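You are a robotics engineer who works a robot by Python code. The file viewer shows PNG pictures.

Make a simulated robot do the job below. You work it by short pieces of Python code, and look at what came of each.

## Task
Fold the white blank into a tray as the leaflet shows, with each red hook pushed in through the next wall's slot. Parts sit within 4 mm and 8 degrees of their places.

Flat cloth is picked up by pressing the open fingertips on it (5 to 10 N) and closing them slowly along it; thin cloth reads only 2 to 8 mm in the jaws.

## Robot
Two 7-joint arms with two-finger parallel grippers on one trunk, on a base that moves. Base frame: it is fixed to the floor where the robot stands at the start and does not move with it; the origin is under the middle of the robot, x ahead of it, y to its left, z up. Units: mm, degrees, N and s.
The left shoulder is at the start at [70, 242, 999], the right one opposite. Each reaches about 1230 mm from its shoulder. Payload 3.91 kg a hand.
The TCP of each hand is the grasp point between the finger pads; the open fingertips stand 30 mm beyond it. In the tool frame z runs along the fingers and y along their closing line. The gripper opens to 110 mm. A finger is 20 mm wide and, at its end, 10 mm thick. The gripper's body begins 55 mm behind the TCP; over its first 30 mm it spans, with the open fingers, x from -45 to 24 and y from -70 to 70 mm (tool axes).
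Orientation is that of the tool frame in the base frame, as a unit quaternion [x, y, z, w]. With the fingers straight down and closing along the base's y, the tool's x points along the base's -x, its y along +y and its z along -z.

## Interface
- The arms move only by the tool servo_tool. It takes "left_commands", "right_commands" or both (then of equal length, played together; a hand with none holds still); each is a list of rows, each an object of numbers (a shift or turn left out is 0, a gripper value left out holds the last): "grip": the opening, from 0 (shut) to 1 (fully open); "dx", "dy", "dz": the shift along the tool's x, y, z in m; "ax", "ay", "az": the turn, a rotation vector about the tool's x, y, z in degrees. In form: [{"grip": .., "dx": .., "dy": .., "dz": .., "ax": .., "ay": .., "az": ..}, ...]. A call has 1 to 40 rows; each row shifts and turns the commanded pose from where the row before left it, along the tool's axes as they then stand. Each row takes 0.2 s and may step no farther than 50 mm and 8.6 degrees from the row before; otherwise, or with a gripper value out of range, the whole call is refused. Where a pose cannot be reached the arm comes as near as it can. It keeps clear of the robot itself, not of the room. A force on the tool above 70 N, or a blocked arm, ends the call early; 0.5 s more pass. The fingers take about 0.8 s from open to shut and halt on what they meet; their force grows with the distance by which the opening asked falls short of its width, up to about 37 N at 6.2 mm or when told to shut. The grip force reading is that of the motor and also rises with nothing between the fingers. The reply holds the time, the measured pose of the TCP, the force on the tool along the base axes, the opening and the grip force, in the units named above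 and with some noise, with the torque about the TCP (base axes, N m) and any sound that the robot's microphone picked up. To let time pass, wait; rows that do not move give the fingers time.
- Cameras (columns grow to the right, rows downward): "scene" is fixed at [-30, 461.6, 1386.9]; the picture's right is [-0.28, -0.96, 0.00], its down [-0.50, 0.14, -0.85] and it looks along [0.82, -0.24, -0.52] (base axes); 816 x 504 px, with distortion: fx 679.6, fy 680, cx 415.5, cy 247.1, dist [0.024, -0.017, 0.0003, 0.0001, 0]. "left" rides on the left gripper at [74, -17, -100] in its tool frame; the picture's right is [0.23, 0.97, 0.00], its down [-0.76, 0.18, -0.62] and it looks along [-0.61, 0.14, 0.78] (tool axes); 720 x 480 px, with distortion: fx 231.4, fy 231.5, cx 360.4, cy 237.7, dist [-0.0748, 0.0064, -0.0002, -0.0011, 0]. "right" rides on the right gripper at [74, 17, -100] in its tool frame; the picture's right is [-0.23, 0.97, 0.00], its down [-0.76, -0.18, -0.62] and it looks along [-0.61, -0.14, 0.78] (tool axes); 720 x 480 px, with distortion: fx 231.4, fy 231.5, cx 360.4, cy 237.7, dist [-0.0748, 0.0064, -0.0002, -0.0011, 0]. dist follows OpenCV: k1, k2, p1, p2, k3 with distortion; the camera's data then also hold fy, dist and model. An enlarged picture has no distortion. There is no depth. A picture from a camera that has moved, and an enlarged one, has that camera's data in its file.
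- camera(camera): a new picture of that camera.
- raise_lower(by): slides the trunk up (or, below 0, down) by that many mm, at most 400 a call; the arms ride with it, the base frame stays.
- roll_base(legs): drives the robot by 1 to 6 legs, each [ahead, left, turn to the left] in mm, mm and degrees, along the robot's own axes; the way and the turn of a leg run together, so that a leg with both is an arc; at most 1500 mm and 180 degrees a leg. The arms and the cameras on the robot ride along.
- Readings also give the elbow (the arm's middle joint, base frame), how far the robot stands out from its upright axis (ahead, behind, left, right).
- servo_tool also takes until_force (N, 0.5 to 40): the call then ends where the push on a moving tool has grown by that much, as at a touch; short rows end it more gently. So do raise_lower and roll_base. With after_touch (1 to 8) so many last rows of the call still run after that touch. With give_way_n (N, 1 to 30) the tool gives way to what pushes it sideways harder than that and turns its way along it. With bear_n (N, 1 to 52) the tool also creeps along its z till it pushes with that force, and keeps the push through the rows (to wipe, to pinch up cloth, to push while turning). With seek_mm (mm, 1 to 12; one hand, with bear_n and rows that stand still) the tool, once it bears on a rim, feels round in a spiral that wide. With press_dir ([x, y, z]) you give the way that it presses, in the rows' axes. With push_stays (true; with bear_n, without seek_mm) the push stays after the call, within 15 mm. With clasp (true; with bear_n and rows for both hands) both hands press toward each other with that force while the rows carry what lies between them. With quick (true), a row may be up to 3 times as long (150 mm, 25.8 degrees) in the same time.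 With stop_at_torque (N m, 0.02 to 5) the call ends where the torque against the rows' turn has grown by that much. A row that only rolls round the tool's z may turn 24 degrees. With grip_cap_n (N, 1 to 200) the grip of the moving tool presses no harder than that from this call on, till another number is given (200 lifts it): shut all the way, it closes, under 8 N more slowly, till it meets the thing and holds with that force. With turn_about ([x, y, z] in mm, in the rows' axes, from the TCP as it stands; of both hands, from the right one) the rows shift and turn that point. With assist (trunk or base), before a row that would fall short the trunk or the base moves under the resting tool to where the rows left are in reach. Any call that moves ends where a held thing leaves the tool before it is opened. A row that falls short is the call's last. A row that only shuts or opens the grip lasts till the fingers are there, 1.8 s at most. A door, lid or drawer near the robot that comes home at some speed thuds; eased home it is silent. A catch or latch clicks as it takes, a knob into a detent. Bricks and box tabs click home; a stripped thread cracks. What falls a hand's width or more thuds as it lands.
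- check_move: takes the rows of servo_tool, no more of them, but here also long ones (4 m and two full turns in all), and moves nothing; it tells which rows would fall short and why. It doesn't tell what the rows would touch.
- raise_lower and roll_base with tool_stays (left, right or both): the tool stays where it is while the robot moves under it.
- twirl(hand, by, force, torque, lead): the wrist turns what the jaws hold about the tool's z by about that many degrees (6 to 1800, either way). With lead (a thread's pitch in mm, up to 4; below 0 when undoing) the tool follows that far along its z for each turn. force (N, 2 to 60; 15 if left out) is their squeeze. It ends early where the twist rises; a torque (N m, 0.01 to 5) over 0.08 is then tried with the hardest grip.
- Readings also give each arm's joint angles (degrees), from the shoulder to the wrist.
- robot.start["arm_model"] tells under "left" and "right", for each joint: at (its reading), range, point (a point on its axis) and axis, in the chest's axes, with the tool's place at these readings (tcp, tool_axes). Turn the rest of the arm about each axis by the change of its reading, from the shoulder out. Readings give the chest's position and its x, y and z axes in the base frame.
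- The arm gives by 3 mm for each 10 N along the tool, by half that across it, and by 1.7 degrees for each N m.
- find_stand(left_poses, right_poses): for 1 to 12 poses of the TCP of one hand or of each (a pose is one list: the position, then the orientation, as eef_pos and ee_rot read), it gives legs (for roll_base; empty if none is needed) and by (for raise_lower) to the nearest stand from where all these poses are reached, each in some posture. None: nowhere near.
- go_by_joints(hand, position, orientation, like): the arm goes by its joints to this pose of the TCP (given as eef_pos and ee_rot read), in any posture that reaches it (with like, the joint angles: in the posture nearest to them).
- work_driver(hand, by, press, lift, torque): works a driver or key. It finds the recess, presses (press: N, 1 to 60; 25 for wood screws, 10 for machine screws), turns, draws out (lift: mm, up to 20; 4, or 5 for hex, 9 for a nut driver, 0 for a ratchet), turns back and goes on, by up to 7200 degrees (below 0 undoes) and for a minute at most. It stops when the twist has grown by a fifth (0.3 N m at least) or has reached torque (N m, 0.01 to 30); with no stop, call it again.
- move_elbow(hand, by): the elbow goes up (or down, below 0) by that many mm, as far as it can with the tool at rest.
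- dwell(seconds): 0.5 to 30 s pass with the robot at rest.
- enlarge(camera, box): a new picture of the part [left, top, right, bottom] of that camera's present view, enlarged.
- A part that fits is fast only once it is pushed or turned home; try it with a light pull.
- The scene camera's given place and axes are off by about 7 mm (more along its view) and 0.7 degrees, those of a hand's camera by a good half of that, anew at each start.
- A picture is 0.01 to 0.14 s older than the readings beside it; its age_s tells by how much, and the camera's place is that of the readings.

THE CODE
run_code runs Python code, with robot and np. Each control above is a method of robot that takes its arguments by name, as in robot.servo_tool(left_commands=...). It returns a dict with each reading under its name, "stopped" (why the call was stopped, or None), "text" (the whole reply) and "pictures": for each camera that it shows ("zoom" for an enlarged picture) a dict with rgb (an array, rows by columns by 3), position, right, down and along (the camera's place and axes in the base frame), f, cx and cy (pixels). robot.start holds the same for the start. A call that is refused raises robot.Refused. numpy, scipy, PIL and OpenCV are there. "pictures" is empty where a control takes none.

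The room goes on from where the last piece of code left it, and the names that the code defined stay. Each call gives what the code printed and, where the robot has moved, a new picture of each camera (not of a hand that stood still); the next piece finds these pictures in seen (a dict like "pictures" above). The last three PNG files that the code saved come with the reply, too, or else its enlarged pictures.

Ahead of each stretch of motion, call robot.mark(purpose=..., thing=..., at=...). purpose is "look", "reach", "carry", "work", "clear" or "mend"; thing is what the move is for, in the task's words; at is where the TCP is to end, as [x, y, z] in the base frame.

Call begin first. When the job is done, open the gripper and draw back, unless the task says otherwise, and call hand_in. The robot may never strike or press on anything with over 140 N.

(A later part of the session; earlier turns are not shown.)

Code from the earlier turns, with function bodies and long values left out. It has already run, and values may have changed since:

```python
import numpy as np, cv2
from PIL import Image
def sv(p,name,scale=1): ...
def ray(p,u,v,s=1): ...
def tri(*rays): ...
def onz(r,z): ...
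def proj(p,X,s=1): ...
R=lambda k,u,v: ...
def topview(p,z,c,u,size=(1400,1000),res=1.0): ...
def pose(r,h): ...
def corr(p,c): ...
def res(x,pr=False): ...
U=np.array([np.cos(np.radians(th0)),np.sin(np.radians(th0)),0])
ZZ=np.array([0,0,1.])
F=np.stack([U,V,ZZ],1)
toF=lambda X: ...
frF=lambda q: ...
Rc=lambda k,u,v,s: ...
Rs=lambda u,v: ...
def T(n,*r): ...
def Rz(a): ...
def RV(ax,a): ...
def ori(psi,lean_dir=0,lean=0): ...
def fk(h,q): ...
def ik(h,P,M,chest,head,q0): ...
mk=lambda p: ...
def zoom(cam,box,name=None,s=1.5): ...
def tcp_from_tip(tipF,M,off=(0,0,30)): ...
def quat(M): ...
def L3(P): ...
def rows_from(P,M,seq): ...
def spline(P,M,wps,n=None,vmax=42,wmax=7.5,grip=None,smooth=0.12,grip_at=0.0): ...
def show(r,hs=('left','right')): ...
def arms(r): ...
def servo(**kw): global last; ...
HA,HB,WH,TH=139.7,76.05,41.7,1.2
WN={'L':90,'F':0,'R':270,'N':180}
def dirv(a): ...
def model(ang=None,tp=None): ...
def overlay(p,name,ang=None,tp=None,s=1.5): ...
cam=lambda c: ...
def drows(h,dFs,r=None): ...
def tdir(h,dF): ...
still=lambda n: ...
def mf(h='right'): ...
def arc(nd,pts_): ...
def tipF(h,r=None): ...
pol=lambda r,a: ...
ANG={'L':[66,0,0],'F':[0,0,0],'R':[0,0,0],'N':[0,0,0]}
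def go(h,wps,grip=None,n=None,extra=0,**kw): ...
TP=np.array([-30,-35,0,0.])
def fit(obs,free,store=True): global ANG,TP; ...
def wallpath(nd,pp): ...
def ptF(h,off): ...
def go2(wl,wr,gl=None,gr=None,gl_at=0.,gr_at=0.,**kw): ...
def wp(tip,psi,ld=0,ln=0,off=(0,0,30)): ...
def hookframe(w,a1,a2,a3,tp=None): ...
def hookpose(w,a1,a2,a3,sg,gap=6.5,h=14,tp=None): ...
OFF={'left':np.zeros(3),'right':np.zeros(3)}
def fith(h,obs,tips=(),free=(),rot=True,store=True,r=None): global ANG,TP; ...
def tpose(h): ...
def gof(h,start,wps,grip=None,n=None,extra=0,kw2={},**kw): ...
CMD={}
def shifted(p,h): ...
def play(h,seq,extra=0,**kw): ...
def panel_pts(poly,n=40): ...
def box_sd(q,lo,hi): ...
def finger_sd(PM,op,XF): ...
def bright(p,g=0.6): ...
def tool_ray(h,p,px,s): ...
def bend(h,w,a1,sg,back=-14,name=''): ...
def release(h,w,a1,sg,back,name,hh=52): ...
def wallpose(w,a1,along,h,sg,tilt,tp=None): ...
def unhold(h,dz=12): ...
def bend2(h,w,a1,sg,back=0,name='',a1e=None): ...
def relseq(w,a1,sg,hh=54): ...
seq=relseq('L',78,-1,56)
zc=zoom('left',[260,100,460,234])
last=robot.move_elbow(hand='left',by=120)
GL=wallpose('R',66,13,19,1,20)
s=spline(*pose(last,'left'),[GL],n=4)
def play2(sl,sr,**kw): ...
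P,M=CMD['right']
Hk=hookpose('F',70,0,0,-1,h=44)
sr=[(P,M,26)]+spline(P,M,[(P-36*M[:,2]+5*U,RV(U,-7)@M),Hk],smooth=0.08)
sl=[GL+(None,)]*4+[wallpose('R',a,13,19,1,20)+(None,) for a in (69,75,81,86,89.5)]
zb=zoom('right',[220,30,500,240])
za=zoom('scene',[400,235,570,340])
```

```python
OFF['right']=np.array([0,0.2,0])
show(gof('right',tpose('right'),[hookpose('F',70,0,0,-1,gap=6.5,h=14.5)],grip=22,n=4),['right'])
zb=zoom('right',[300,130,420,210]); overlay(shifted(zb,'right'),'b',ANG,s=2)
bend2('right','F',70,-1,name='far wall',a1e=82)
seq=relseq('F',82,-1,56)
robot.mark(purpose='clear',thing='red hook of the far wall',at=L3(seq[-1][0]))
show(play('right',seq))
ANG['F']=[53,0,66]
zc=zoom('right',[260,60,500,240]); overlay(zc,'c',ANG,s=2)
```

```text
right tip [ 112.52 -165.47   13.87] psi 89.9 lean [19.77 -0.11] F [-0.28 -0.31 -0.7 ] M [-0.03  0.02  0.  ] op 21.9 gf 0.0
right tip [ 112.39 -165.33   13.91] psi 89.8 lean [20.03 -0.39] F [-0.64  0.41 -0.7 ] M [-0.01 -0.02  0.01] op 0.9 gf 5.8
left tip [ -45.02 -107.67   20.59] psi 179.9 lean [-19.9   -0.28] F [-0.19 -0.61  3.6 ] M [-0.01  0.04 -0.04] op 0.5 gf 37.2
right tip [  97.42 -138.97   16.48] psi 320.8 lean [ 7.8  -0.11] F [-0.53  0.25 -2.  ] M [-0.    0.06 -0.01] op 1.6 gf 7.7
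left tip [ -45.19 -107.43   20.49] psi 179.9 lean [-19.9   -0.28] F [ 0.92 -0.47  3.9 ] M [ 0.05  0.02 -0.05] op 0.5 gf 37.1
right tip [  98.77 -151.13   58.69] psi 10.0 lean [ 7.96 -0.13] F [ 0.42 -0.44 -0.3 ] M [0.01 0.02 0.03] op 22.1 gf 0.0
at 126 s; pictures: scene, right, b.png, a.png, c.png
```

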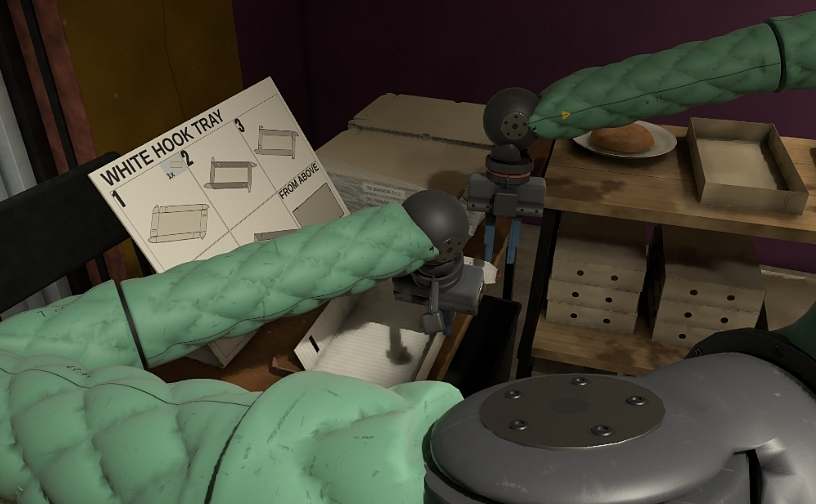

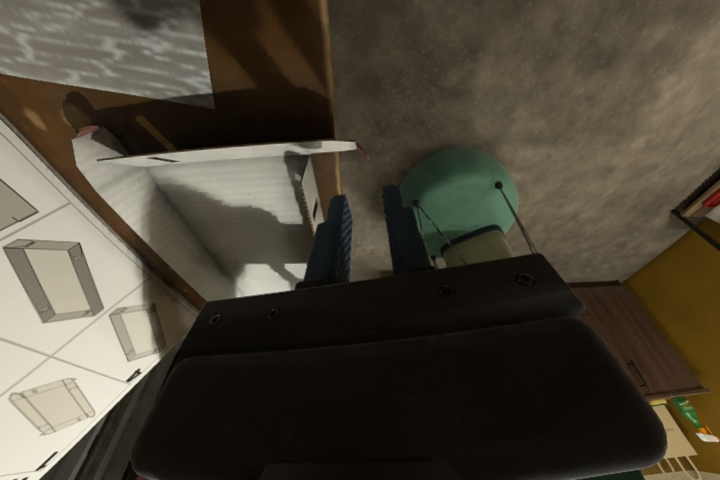

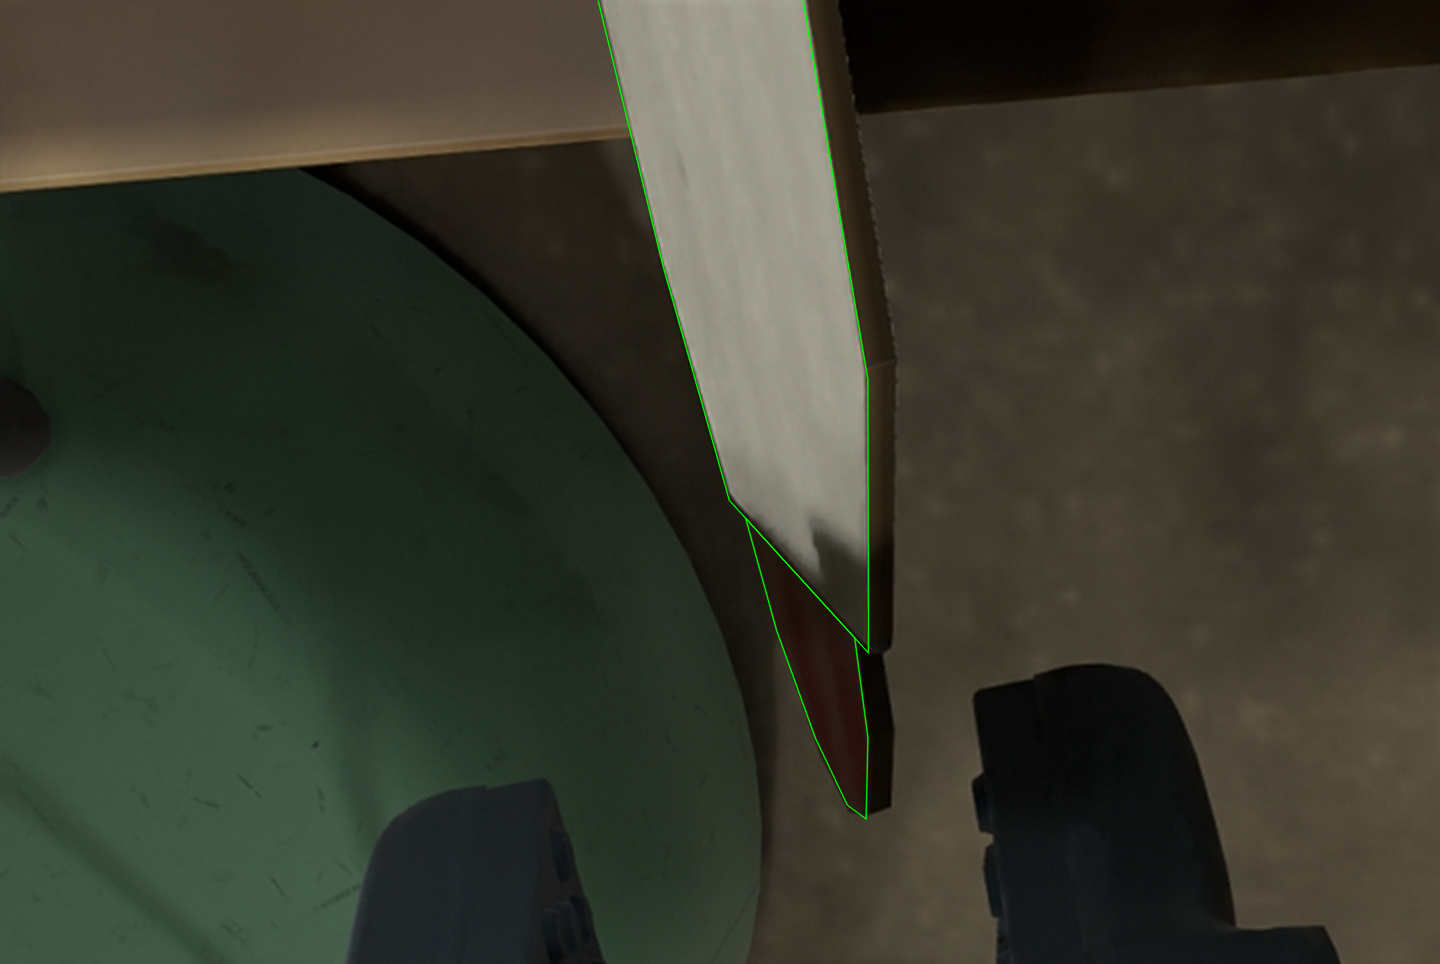

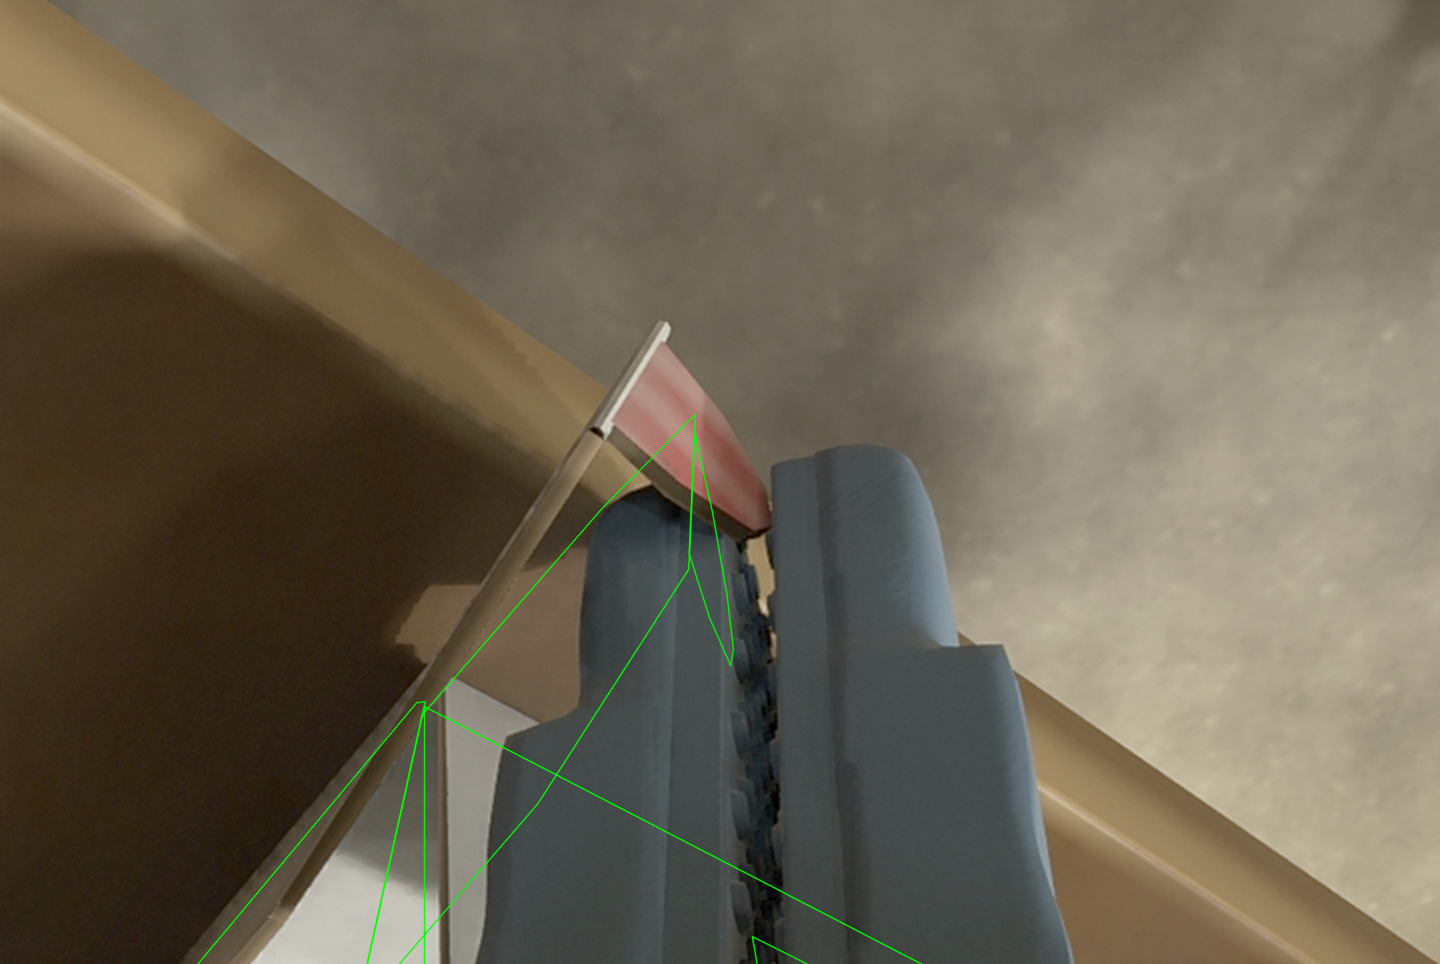

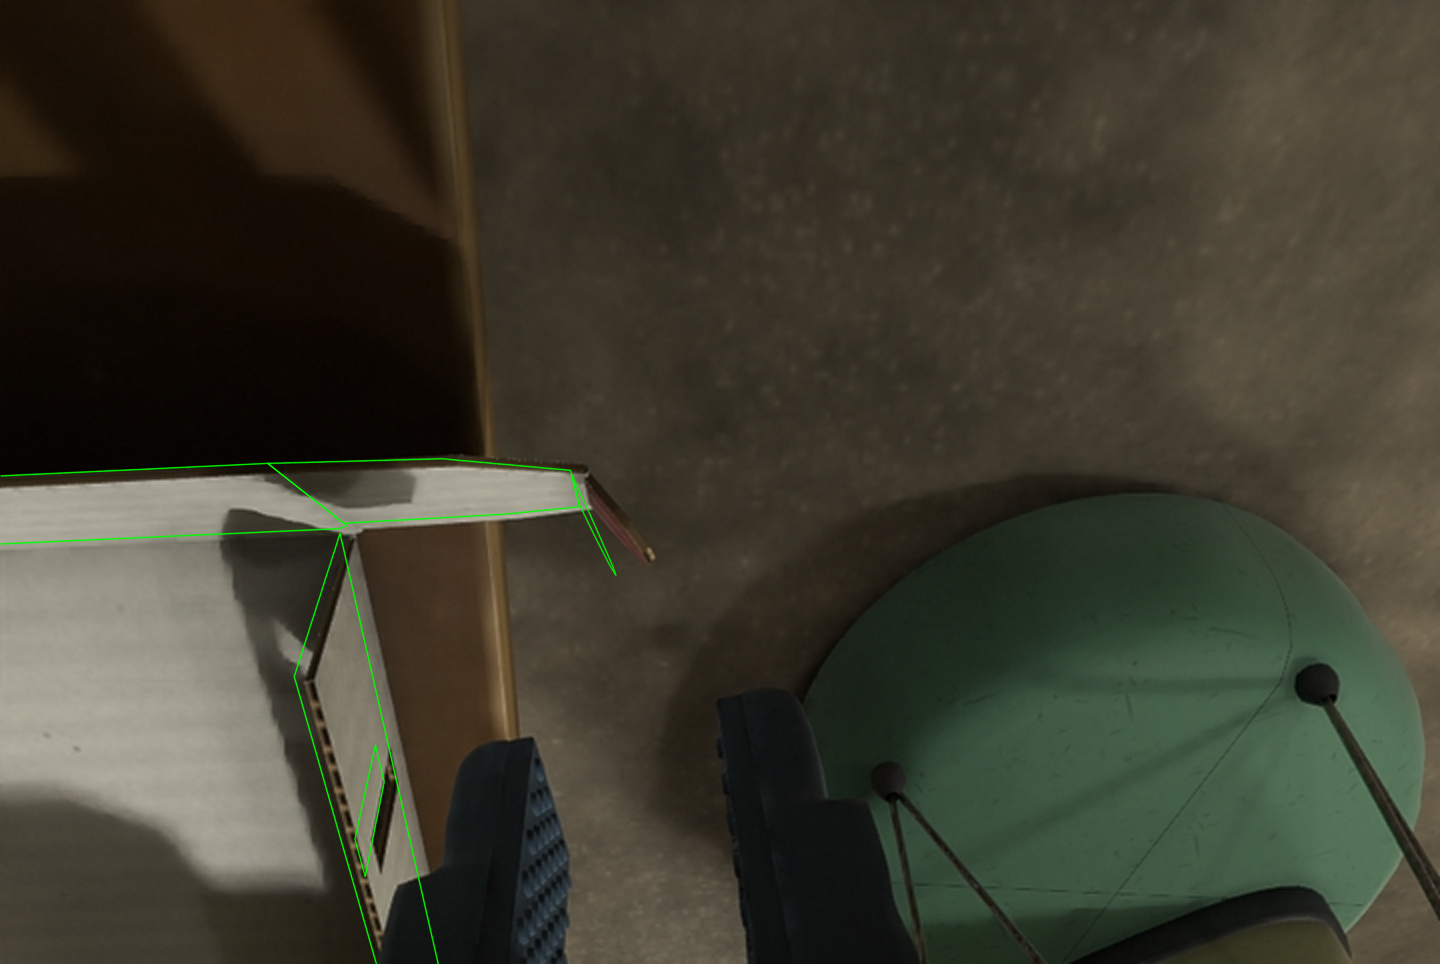

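```python
fith('right',[(zc,2,'Fe',2,(590,510),1),(zc,2,'Fe',3,(584,474),1),(zc,2,'Fh',3,(646,562),1),(zc,2,'R',1,(304,679),1),(zc,2,'R',0,(351,536),1),(zc,2,'Rs',2,(373,868),1)],free=['F0','F2'],rot=False)
def handpts(PM,h,op):
    sy=1 if h=='right' else -1
    q=[(x_,y_,z_) for x_ in(-45,28) for y_ in(-66,0,66) for z_ in(-55,-105)]+[(84+x_,19*sy+y_,-112+z_) for x_ in(-24,24) for y_ in(-22,22) for z_ in(-22,22)]
    return toF(PM[0]+np.array(q)@PM[1].T)
def shelf_d(X): return box_sd(X,(255,-900,-700),(600,-178,103)).min()
a30=ANG['F'][2]; a10=ANG['F'][0]
plan=[(a10,a30),(a10+4,a30+1),(a10+12,a30+3),(a10+19.5,a30+7),(a10+25,a30+13),(80,a30+21)]
plan+=[(80,a) for a in np.linspace(a30+21,126,8)[1:]]+[(80,130)]
print([round(shelf_d(handpts(hookpose('F',a1,0,a3,-1),'right',2))) for a1,a3 in plan], shelf_d(handpts(hookpose('F',a10,0,a30,-1,h=40),'right',2)))
```

```text
off [1.25 1.28 1.93] rot [0. 0. 0.] {'F0': 53.61, 'F2': 49.41} res [-0.3 -0.2 -0.5  0.1 -0.1 -0.1  0.5 -0.5 -0.  -0.3  0.4  0.9]
[17, 24, 43, 51, 45, 37, 32, 34, 40, 41, 41, 46, 52, 56] 8.032258587452914
at 126 s; pictures: none, as the robot has not moved
```

```python
def hookpose_b(w,a1,a2,a3,sg,beta,gap=6.8,lift=0):
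    P,M=hookpose(w,a1,a2,a3,sg,gap=gap,h=14.5);o,k,up=hookframe(w,a1,a2,a3)
    piv=frF(o+gap*k+20*up);Q=RV(F@np.cross(up,k),beta)
    M2=Q@M; return piv+Q@(P-piv)-lift*M2[:,2],M2
hb=lambda a1,a3,g=None,lift=0:hookpose_b('F',a1,0,a3,-1,7,lift=lift)+(g,)
print([round(shelf_d(handpts(hb(a1,a3)[:2],'right',2))) for a1,a3 in plan], shelf_d(handpts(hb(a10,a30,lift=22)[:2],'right',2)))
robot.mark(purpose='mend',thing='red hook of the far wall slid out half bent; pinch it again',at=L3(hb(a10,a30)[0]))
show(gof('right',tpose('right'),[hb(a10,a30,lift=24)[:2],hb(a10,a30)[:2]],grip=14,vmax=20),['right'])
zb=zoom('right',[300,130,420,210]); overlay(bright(shifted(zb,'right')),'b',ANG,s=2)
print(toF(CMD['right'][0]+30*CMD['right'][1][:,2]))
```

```text
[25, 34, 47, 48, 51, 50, 49, 52, 57, 58, 58, 61, 66, 69] 20.66917162693097
right tip [ 104.69 -158.51   15.83] psi 44.0 lean [31.1  -4.64] F [-0.22  0.33 -0.8 ] M [-0.02 -0.03  0.  ] op 15.0 gf 0.2
[ 105.71 -156.56   18.56]
at 128 s; pictures: scene, right, b.png
```

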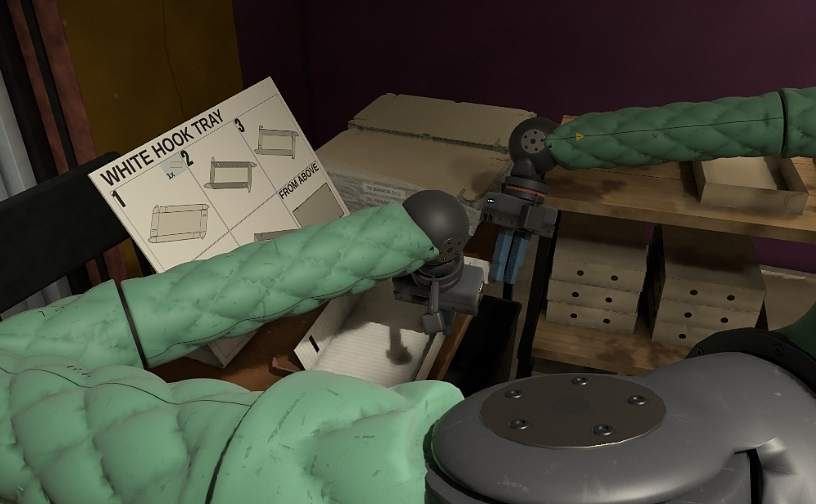

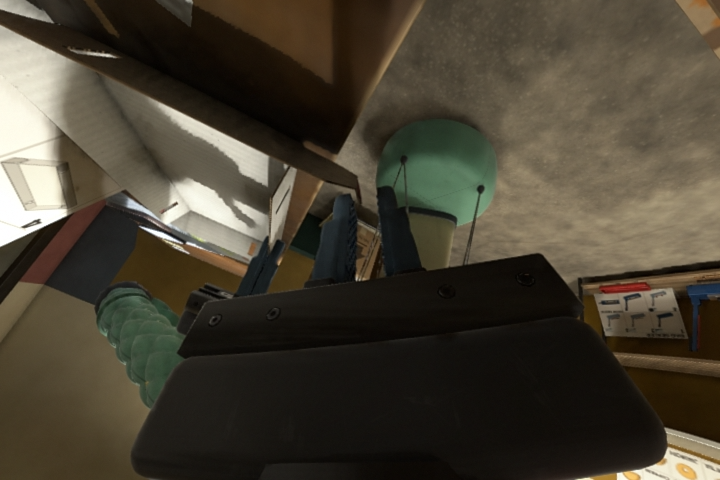

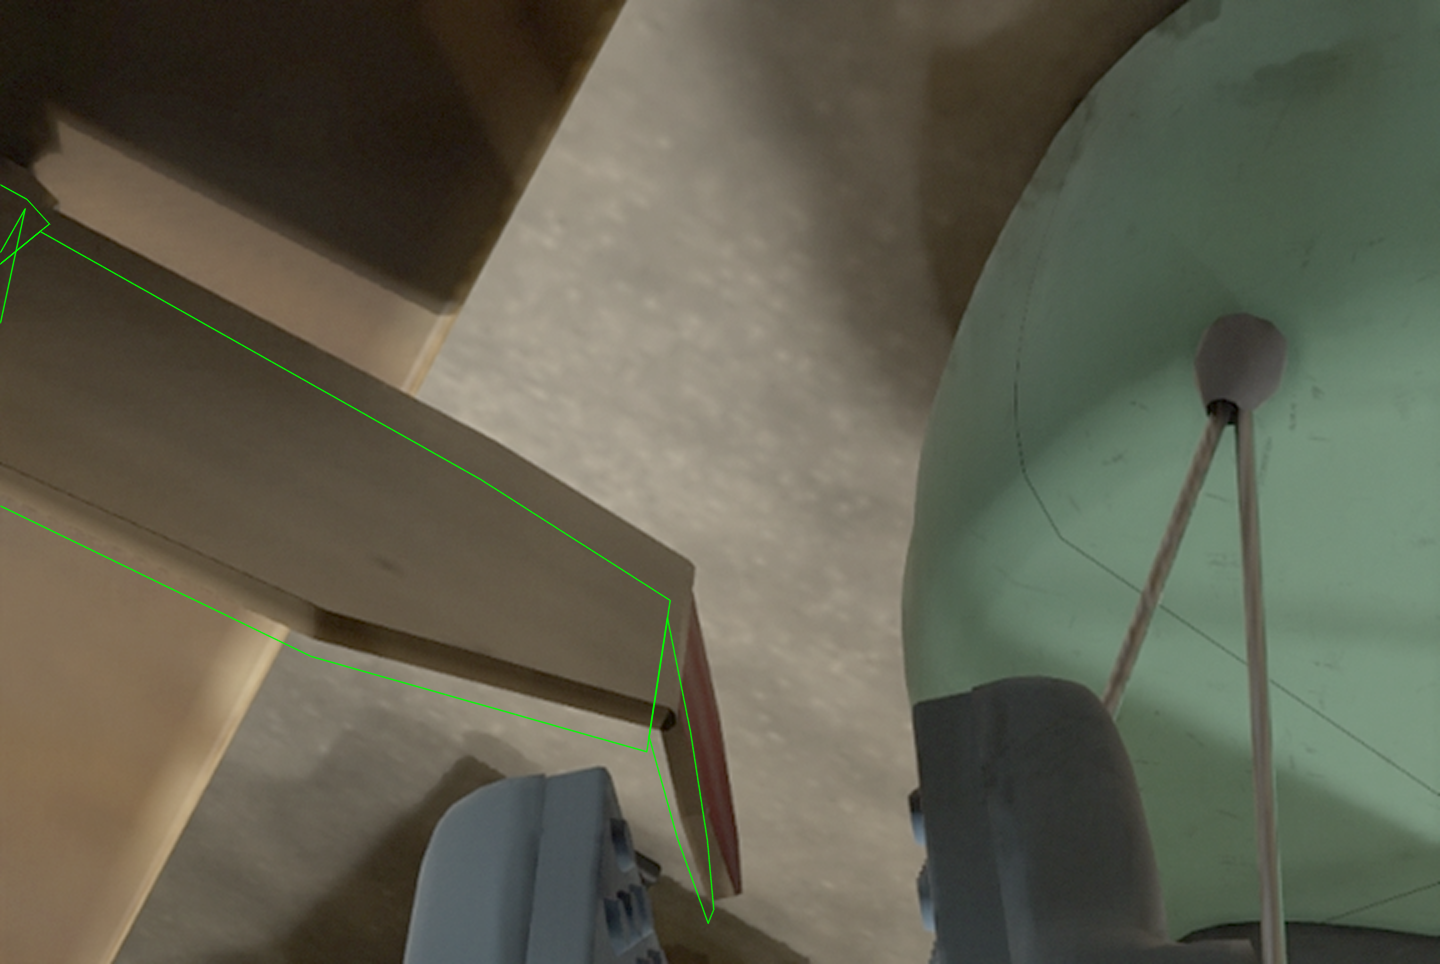

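```python
m_=model(ANG); Pc,Mc=CMD['right']
for px,k,i in [((728,893),'Fh',3),((684,572),'Fe',2),((668,722),'Fe',3)]:
    e_=(frF(m_[k][i])-Pc)@Mc
    o,d=tool_ray('right',zb,px,2); print(k,i,'planned',e_,'seen',onz((o,d),e_[2]))
```

```text
Fh 3 planned [ 3.34 -0.23 23.2 ] seen [ 3.83 -0.25 23.2 ]
Fe 2 planned [15.1  -0.23 36.53] seen [16.29  0.01 36.53]
Fe 3 planned [17.88 -0.23 13.9 ] seen [18.89  0.17 13.9 ]
at 128 s; pictures: none, as the robot has not moved
```

```python
CMD['right']=(Pc-0.8*Mc[:,0],Mc)
robot.mark(purpose='work',thing='bend the red hook of the far wall',at=L3(hb(80,130)[0]))
show(play('right',[hb(a10,a30,0)],grip_cap_n=200),['right'])
show(play('right',[hb(a1,a3) for a1,a3 in plan[1:]],extra=1))
zb=zoom('right',[280,140,440,246]); overlay(bright(shifted(zb,'right')),'a',{**ANG,'F':[80,0,130]},s=2)
seq=[hb(80,123),hb(80,115),hb(80,107,8),hb(80,99,8),hb(80,91,8,6),hb(80,83,8,22),hb(80,75,30,42)]
robot.mark(purpose='clear',thing='red hook of the far wall',at=L3(seq[-1][0]))
show(play('right',seq))
ANG['F']=[53,0,66]
zc=zoom('right',[260,60,500,240]); overlay(zc,'c',ANG,s=2)
```

```text
right tip [ 105.55 -159.28   15.27] psi 44.1 lean [31.28 -4.48] F [0.03 0.14 0.3 ] M [-0.04  0.02  0.  ] op 0.5 gf 36.2
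left tip [ -46.54 -106.58   21.4 ] psi 179.6 lean [-19.97   0.  ] F [ 0.64 -1.86  3.3 ] M [-0.05  0.02 -0.28] op 0.5 gf 37.2
right tip [  97.02 -138.3    14.48] psi 320.5 lean [4.45 4.37] F [-1.34  1.63  0.2 ] M [-0.    0.09  0.06] op 0.5 gf 36.4
left tip [ -45.41 -106.34   20.83] psi 179.9 lean [-20.09  -0.45] F [ 0.28 -0.42  4.7 ] M [ 0.03 -0.01 -0.12] op 0.5 gf 37.3
right tip [  96.42 -152.36   56.86] psi 15.4 lean [ 3.06 -2.  ] F [ 0.09 -0.67  0.  ] M [0.   0.   0.01] op 29.6 gf 0.0
at 135 s; pictures: scene, right, a.png, c.png
```

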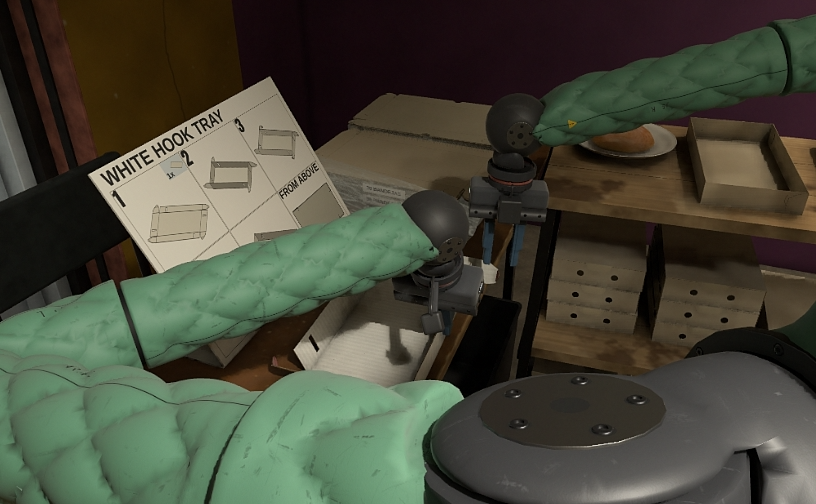

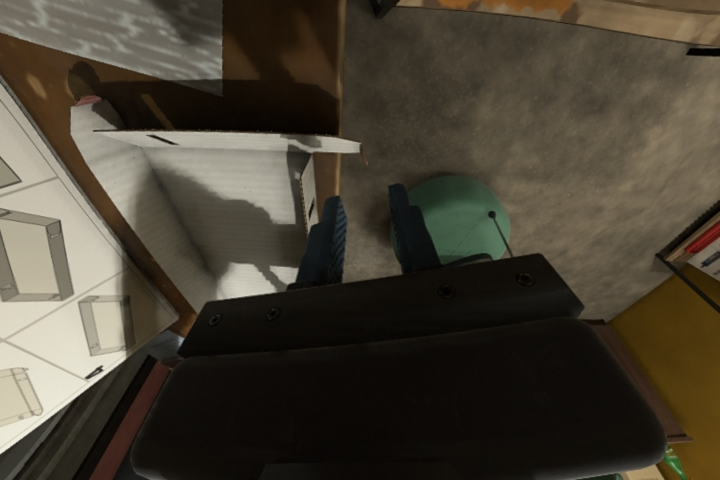

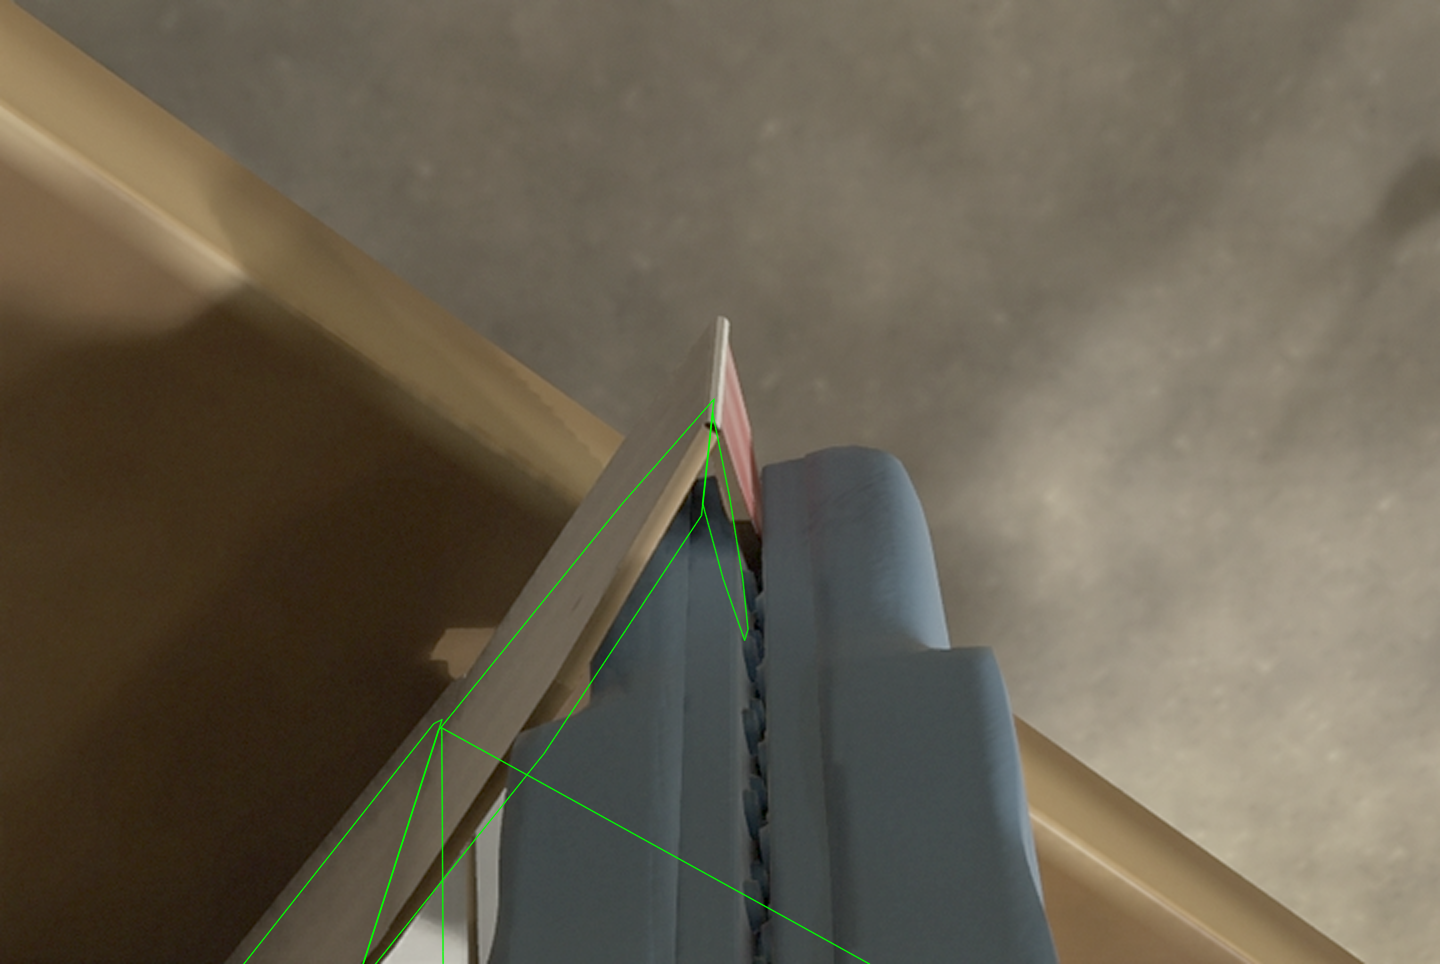

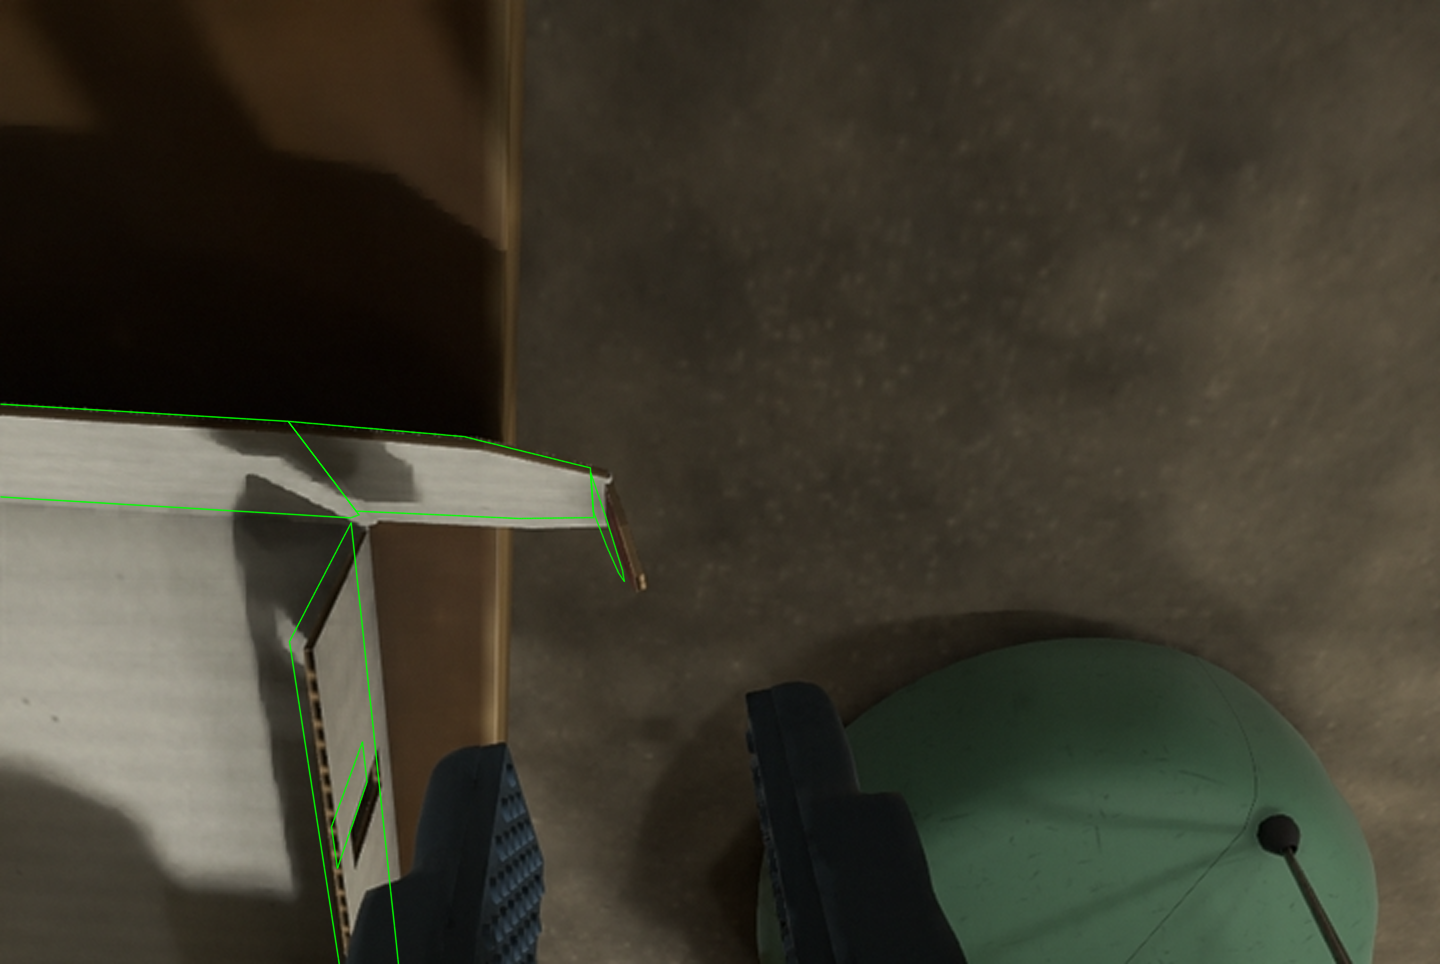

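```python
fith('right',[(zc,2,'Fe',2,(608,526),1),(zc,2,'Fe',3,(606,480),1),(zc,2,'Fh',3,(638,590),1),(zc,2,'R',1,(305,646),1),(zc,2,'R',0,(364,527),1),(zc,2,'Rs',2,(349,866),1)],free=['F0','F2'],rot=False)
def corner(w,tp=None):
    tp=TP if tp is None else tp;nd=WN[w]
    n=dirv(nd+tp[3]);t=dirv(nd-90+tp[3]);dn,dt=(HB,HA) if w in 'LR' else (HA,HB)
    return np.array([tp[0],tp[1],0])+dn*n+dt*t,-n,t
def strad(w,a1,gam,sg,z=15,w1=-18,G=36,back=0):
    o,s,t=corner(w);a=np.radians(a1);g=np.radians(gam)
    c1=o-(WH*np.cos(a)+0.75*np.sin(a))*s+w1*t
    d=np.sin(g)*s+np.cos(g)*t;m=-np.cos(g)*s+np.sin(g)*t
    xx=sg*m;M=F@np.stack([xx,np.cross(-ZZ,xx),-ZZ],1)
    return tcp_from_tip(c1+G/2*d+(10+back)*m+z*ZZ,M),M
robot.mark(purpose='reach',thing='ear of the far wall',at=L3(strad('F',53,0,-1,z=8,back=4)[0]))
show(gof('right',pose(last,'right'),[wp((125,-128,58),98),strad('F',53,4,-1,z=50,back=9),strad('F',53,0,-1,z=8,back=5)],grip=36,wmax=8.2,vmax=20,smooth=0.05)); arms(last)
zc=zoom('right',[220,20,500,220]); overlay(zc,'c',ANG,s=2)
za=zoom('scene',[420,225,556,309]); overlay(za,'a',ANG,s=2)
```

```text
off [0.95 1.98 1.  ] rot [ 0. -0.  0.] {'F0': 54.9, 'F2': 65.19} res [-0.3 -0.4 -0.3  0.1 -0.  -0.   0.2 -0.1  0.1 -0.1  0.3  0.6]
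left tip [ -45.38 -106.3    20.81] psi 179.9 lean [-19.98  -0.42] F [1.05 0.59 3.6 ] M [ 0.06 -0.11 -0.08] op 0.5 gf 36.7
right tip [ 149.56 -108.02    7.9 ] psi 180.0 lean [0.01 0.36] F [ 0.39 -0.22  0.5 ] M [ 0.02  0.02 -0.01] op 35.5 gf 0.0
left [67.1, 49.7, -80.2, 127.6, 59.1, -78.2, 43.5] elbow [-520.  193.  220.]
right [91.2, 23.5, -105.4, 91.3, -89.5, 75.2, -78.5] elbow [ 197. -593.  361.]
chest [66.2, 101.0, 1122.6]
at 140 s; pictures: scene, right, c.png, a.png
```

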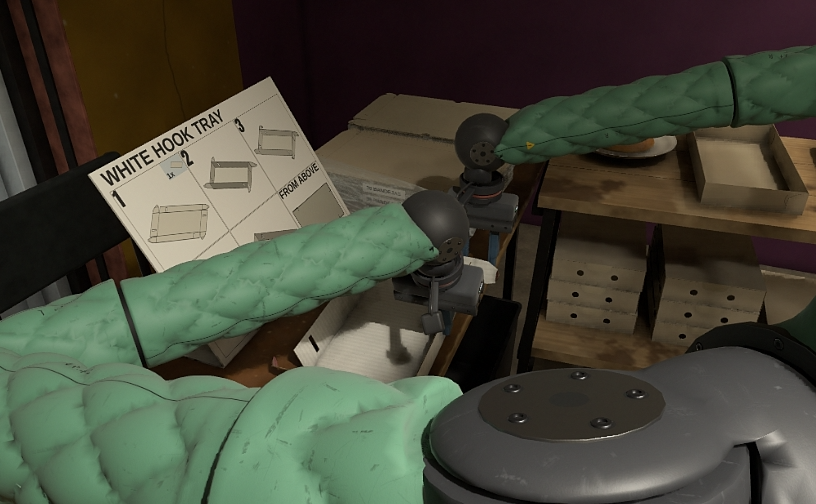

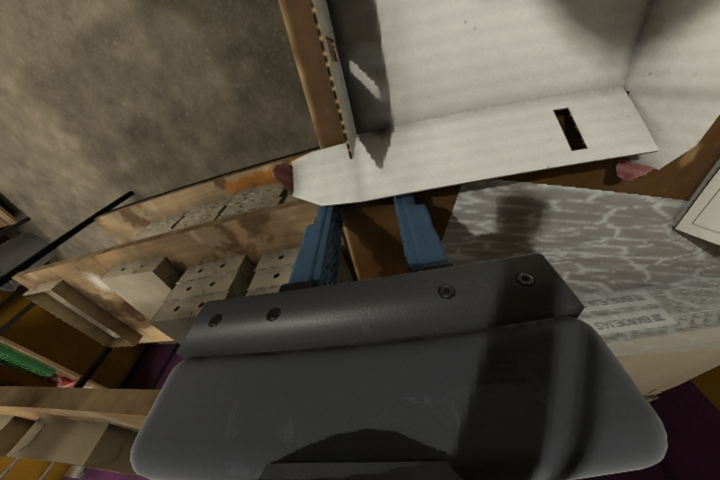

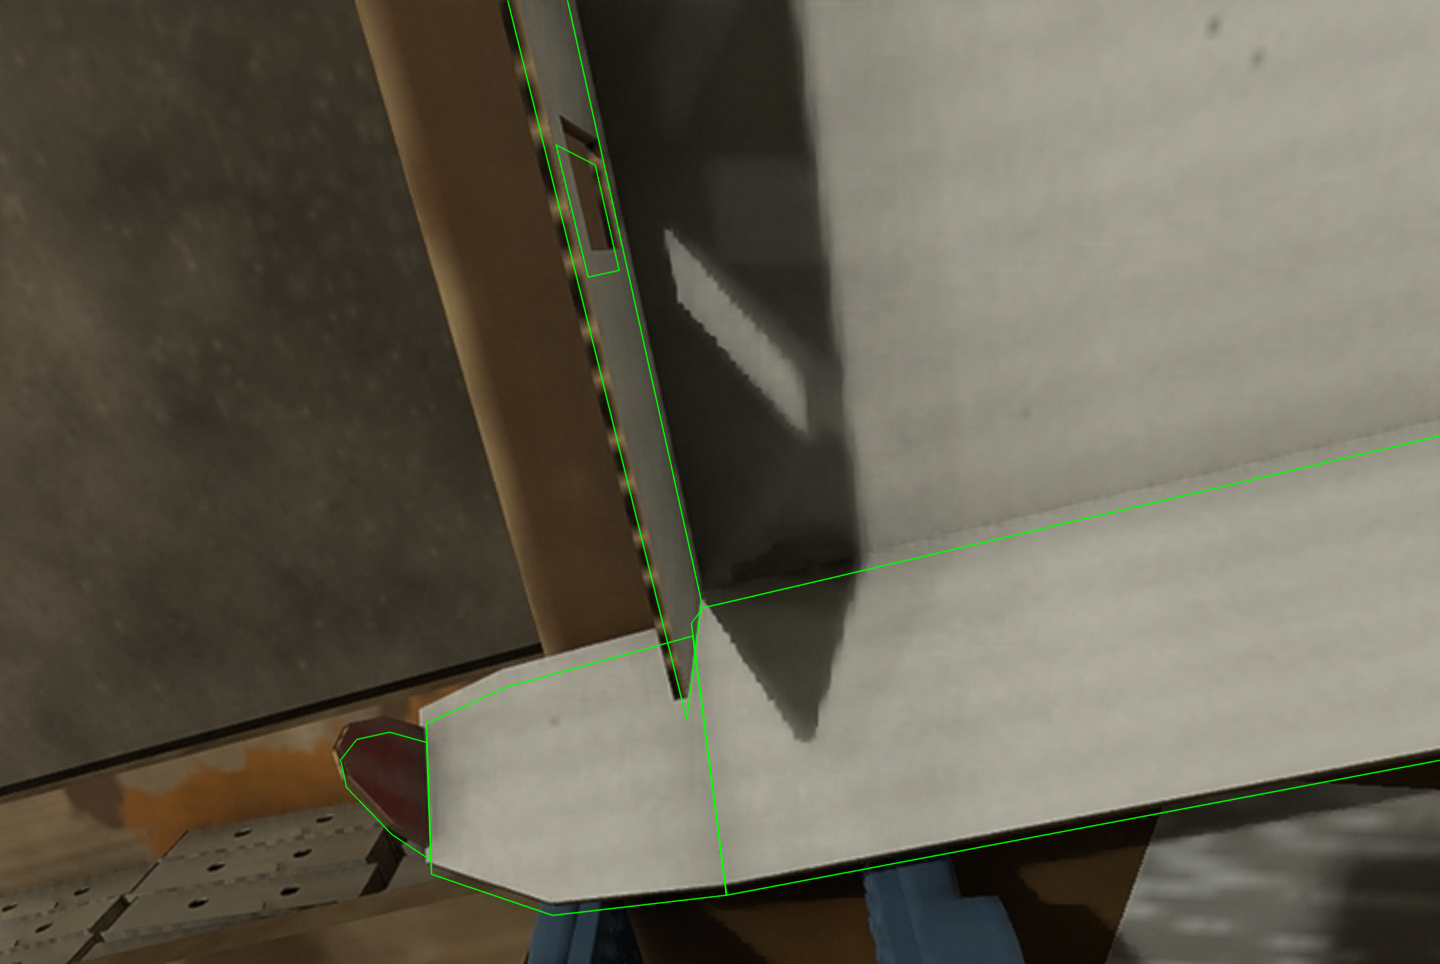

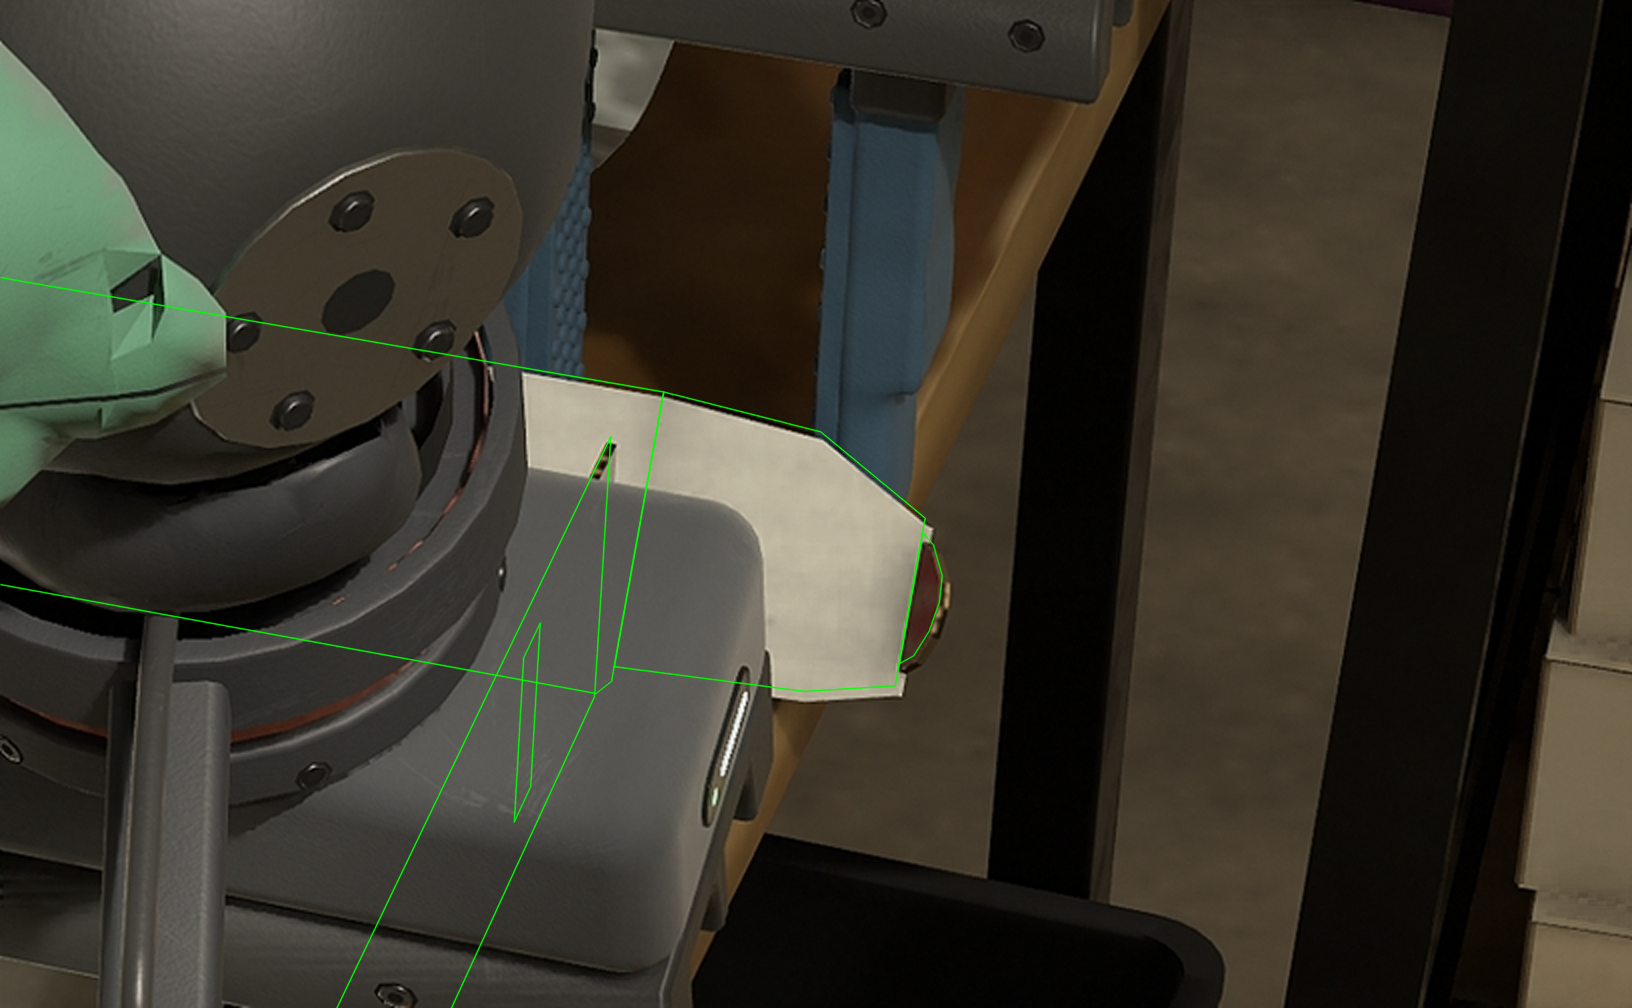

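```python
def model(ang=None,tp=None):
    ang=ang or {}; tp=TP if tp is None else tp; out={}
    for w,nd in WN.items():
        a1,a2,a3=ang.get(w,(0,0,0))
        n=dirv(nd+tp[3]);t=dirv(nd-90+tp[3]);dn,dt=(HB,HA) if w in 'LR' else (HA,HB)
        o=np.array([tp[0],tp[1],tp[2]+0.5])+dn*n
        up=np.cos(np.radians(a1))*n+np.sin(np.radians(a1))*ZZ; inn=-np.sin(np.radians(a1))*n+np.cos(np.radians(a1))*ZZ
        D=lambda a:np.cos(np.radians(a))*t+np.sin(np.radians(a))*inn
        for suf,f in (('',0.72),('_o',-0.72)):
            p=lambda s,h:o+s*t+h*up+f*inn
            out[w+suf]=np.array([p(-dt+.8,0),p(-dt+.8,WH),p(dt+1.8,WH),p(dt+1.8,2),p(dt,0)])
            out[w+'s'+suf]=np.array([p(-dt+36.5,9),p(-dt+36.5,34.8),p(-dt+44.9,34.8),p(-dt+44.9,9)])
            o2=o+(dt+1.8)*t
            out[w+'e'+suf]=np.array([o2+s*D(a2)+h*up+f*D(a2+90) for s,h in [(0,4),(26,5.3),(37.9,8.2),(37.9,31),(22,40),(0,41.7)]])
            o3=o2+37.9*D(a2)
            out[w+'h'+suf]=np.array([o3+s*D(a2+a3)+h*up+f*D(a2+a3+90) for s,h in [(0,11.2),(6,12.5),(11.3,16),(13.3,20),(12.5,23.5),(6,27.5),(0,29)]])
    return out
def overlay(p,name,ang=None,tp=None,s=1.5):
    im=cv2.resize(p['rgb'],None,fx=s,fy=s,interpolation=cv2.INTER_CUBIC)
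    for k,poly in model(ang,tp).items():
        if k.endswith('_o'): continue
        for i in range(len(poly)):
            X=frF(np.linspace(poly[i],poly[(i+1)%len(poly)],30))
            d=X-p['position'];ok=(d@p['along'])/np.linalg.norm(d,axis=1)>0.3
            if ok.sum()>1: cv2.polylines(im,[np.round(proj(p,X[ok],s)*8).astype(np.int32)],False,(0,255,0),1,cv2.LINE_AA,3)
    Image.fromarray(im).save(name+'.png')
fith('right',[(zc,2,'Fe',2,(420,708),1),(zc,2,'Fe',3,(426,860),1),(zc,2,'Fe',4,(549,902),1),(zc,2,'R',1,(685,697),1),(zc,2,'Rs',2,(560,114),1),(zc,2,'Rs',1,(592,250),1)],free=['F0'],rot=False)
def earangle(w,PM,a1,G=36,eta=65):
    "ear angle that the finger enforces, and the hook tip's outer corner in (s,w,z)"
    for ph in np.arange(100,-1,-0.5):
        m=model({w:[a1,ph,eta]});e=m[w+'e_o'];X=panel_pts(e[[1,2,3,4,5,0]])
        if finger_sd(PM,G,X).min()<=0: break
    o,s,t=corner(w);q=m[w+'h_o'][3]-o
    return ph,np.array([q@s,q@t,q[2]])
for a1 in (83,86,90):
    print(a1,[(g,earangle('F',strad('F',a1,g,-1),a1)) for g in (34,40,46,52,55)])
st_=lambda a1,g,z=15:strad('F',a1,g,-1,z=z)+(None,)
CMD['right']=(tpose('right')[0],CMD['right'][1])
robot.mark(purpose='work',thing='wrap the far wall ear round and push its red hook through the front wall slot',at=L3(st_(90,55)[0]))
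show(play('right',[st_(54,0,8),st_(62,0,11),st_(71,2,13.5),st_(79,8,15),st_(83,16),st_(83.5,24),st_(83.5,31),st_(83.5,35)]))
ANG['F']=[83.5,earangle('F',CMD['right'],83.5)[0],65]
zc=zoom('right',[250,80,430,220]); overlay(bright(shifted(zc,'right'),.7),'c',ANG,s=2); sv(bright(zc,.7),'b.png',2)
za=zoom('scene',[420,225,556,309]); overlay(za,'a',ANG,s=2)
```

```text
off [1.67 0.13 0.11] rot [0. 0. 0.] {'F0': 53.37} res [-0.  -0.1  0.1  0.  -0.  -0.1  0.3  0.2 -0.2  0.1 -0.2 -0. ]
83 [(34, (np.float64(64.0), array([42.08, 10.6 , 25.82]))), (40, (np.float64(72.0), array([42.86,  4.28, 25.91]))), (46, (np.float64(79.0), array([42.83, -1.31, 25.91]))), (52, (np.float64(86.0), array([42.11, -6.84, 25.82]))), (55, (np.float64(89.0), array([41.6 , -9.18, 25.76])))]
86 [(34, (np.float64(64.0), array([43.35, 10.6 , 23.58]))), (40, (np.float64(72.0), array([44.14,  4.28, 23.64]))), (46, (np.float64(79.5), array([44.07, -1.7 , 23.63]))), (52, (np.float64(86.0), array([43.38, -6.84, 23.58]))), (55, (np.float64(89.5), array([42.77, -9.56, 23.54])))]
90 [(34, (np.float64(64.0), array([44.85, 10.6 , 20.5 ]))), (40, (np.float64(72.0), array([45.64,  4.28, 20.5 ]))), (46, (np.float64(79.5), array([45.57, -1.7 , 20.5 ]))), (52, (np.float64(86.5), array([44.81, -7.23, 20.5 ]))), (55, (np.float64(89.0), array([44.37, -9.18, 20.5 ])))]
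left tip [ -45.59 -106.13   20.8 ] psi 179.9 lean [-19.95  -0.53] F [-1.19  0.16  4.7 ] M [ 0.1  -0.02 -0.03] op 0.5 gf 37.0
right tip [ 107.65 -109.43   12.9 ] psi 144.8 lean [0.12 0.46] F [ 0.89 -0.61  0.8 ] M [-0.01  0.01  0.03] op 35.5 gf 0.5
at 142 s; pictures: scene, right, c.png, b.png, a.png
```

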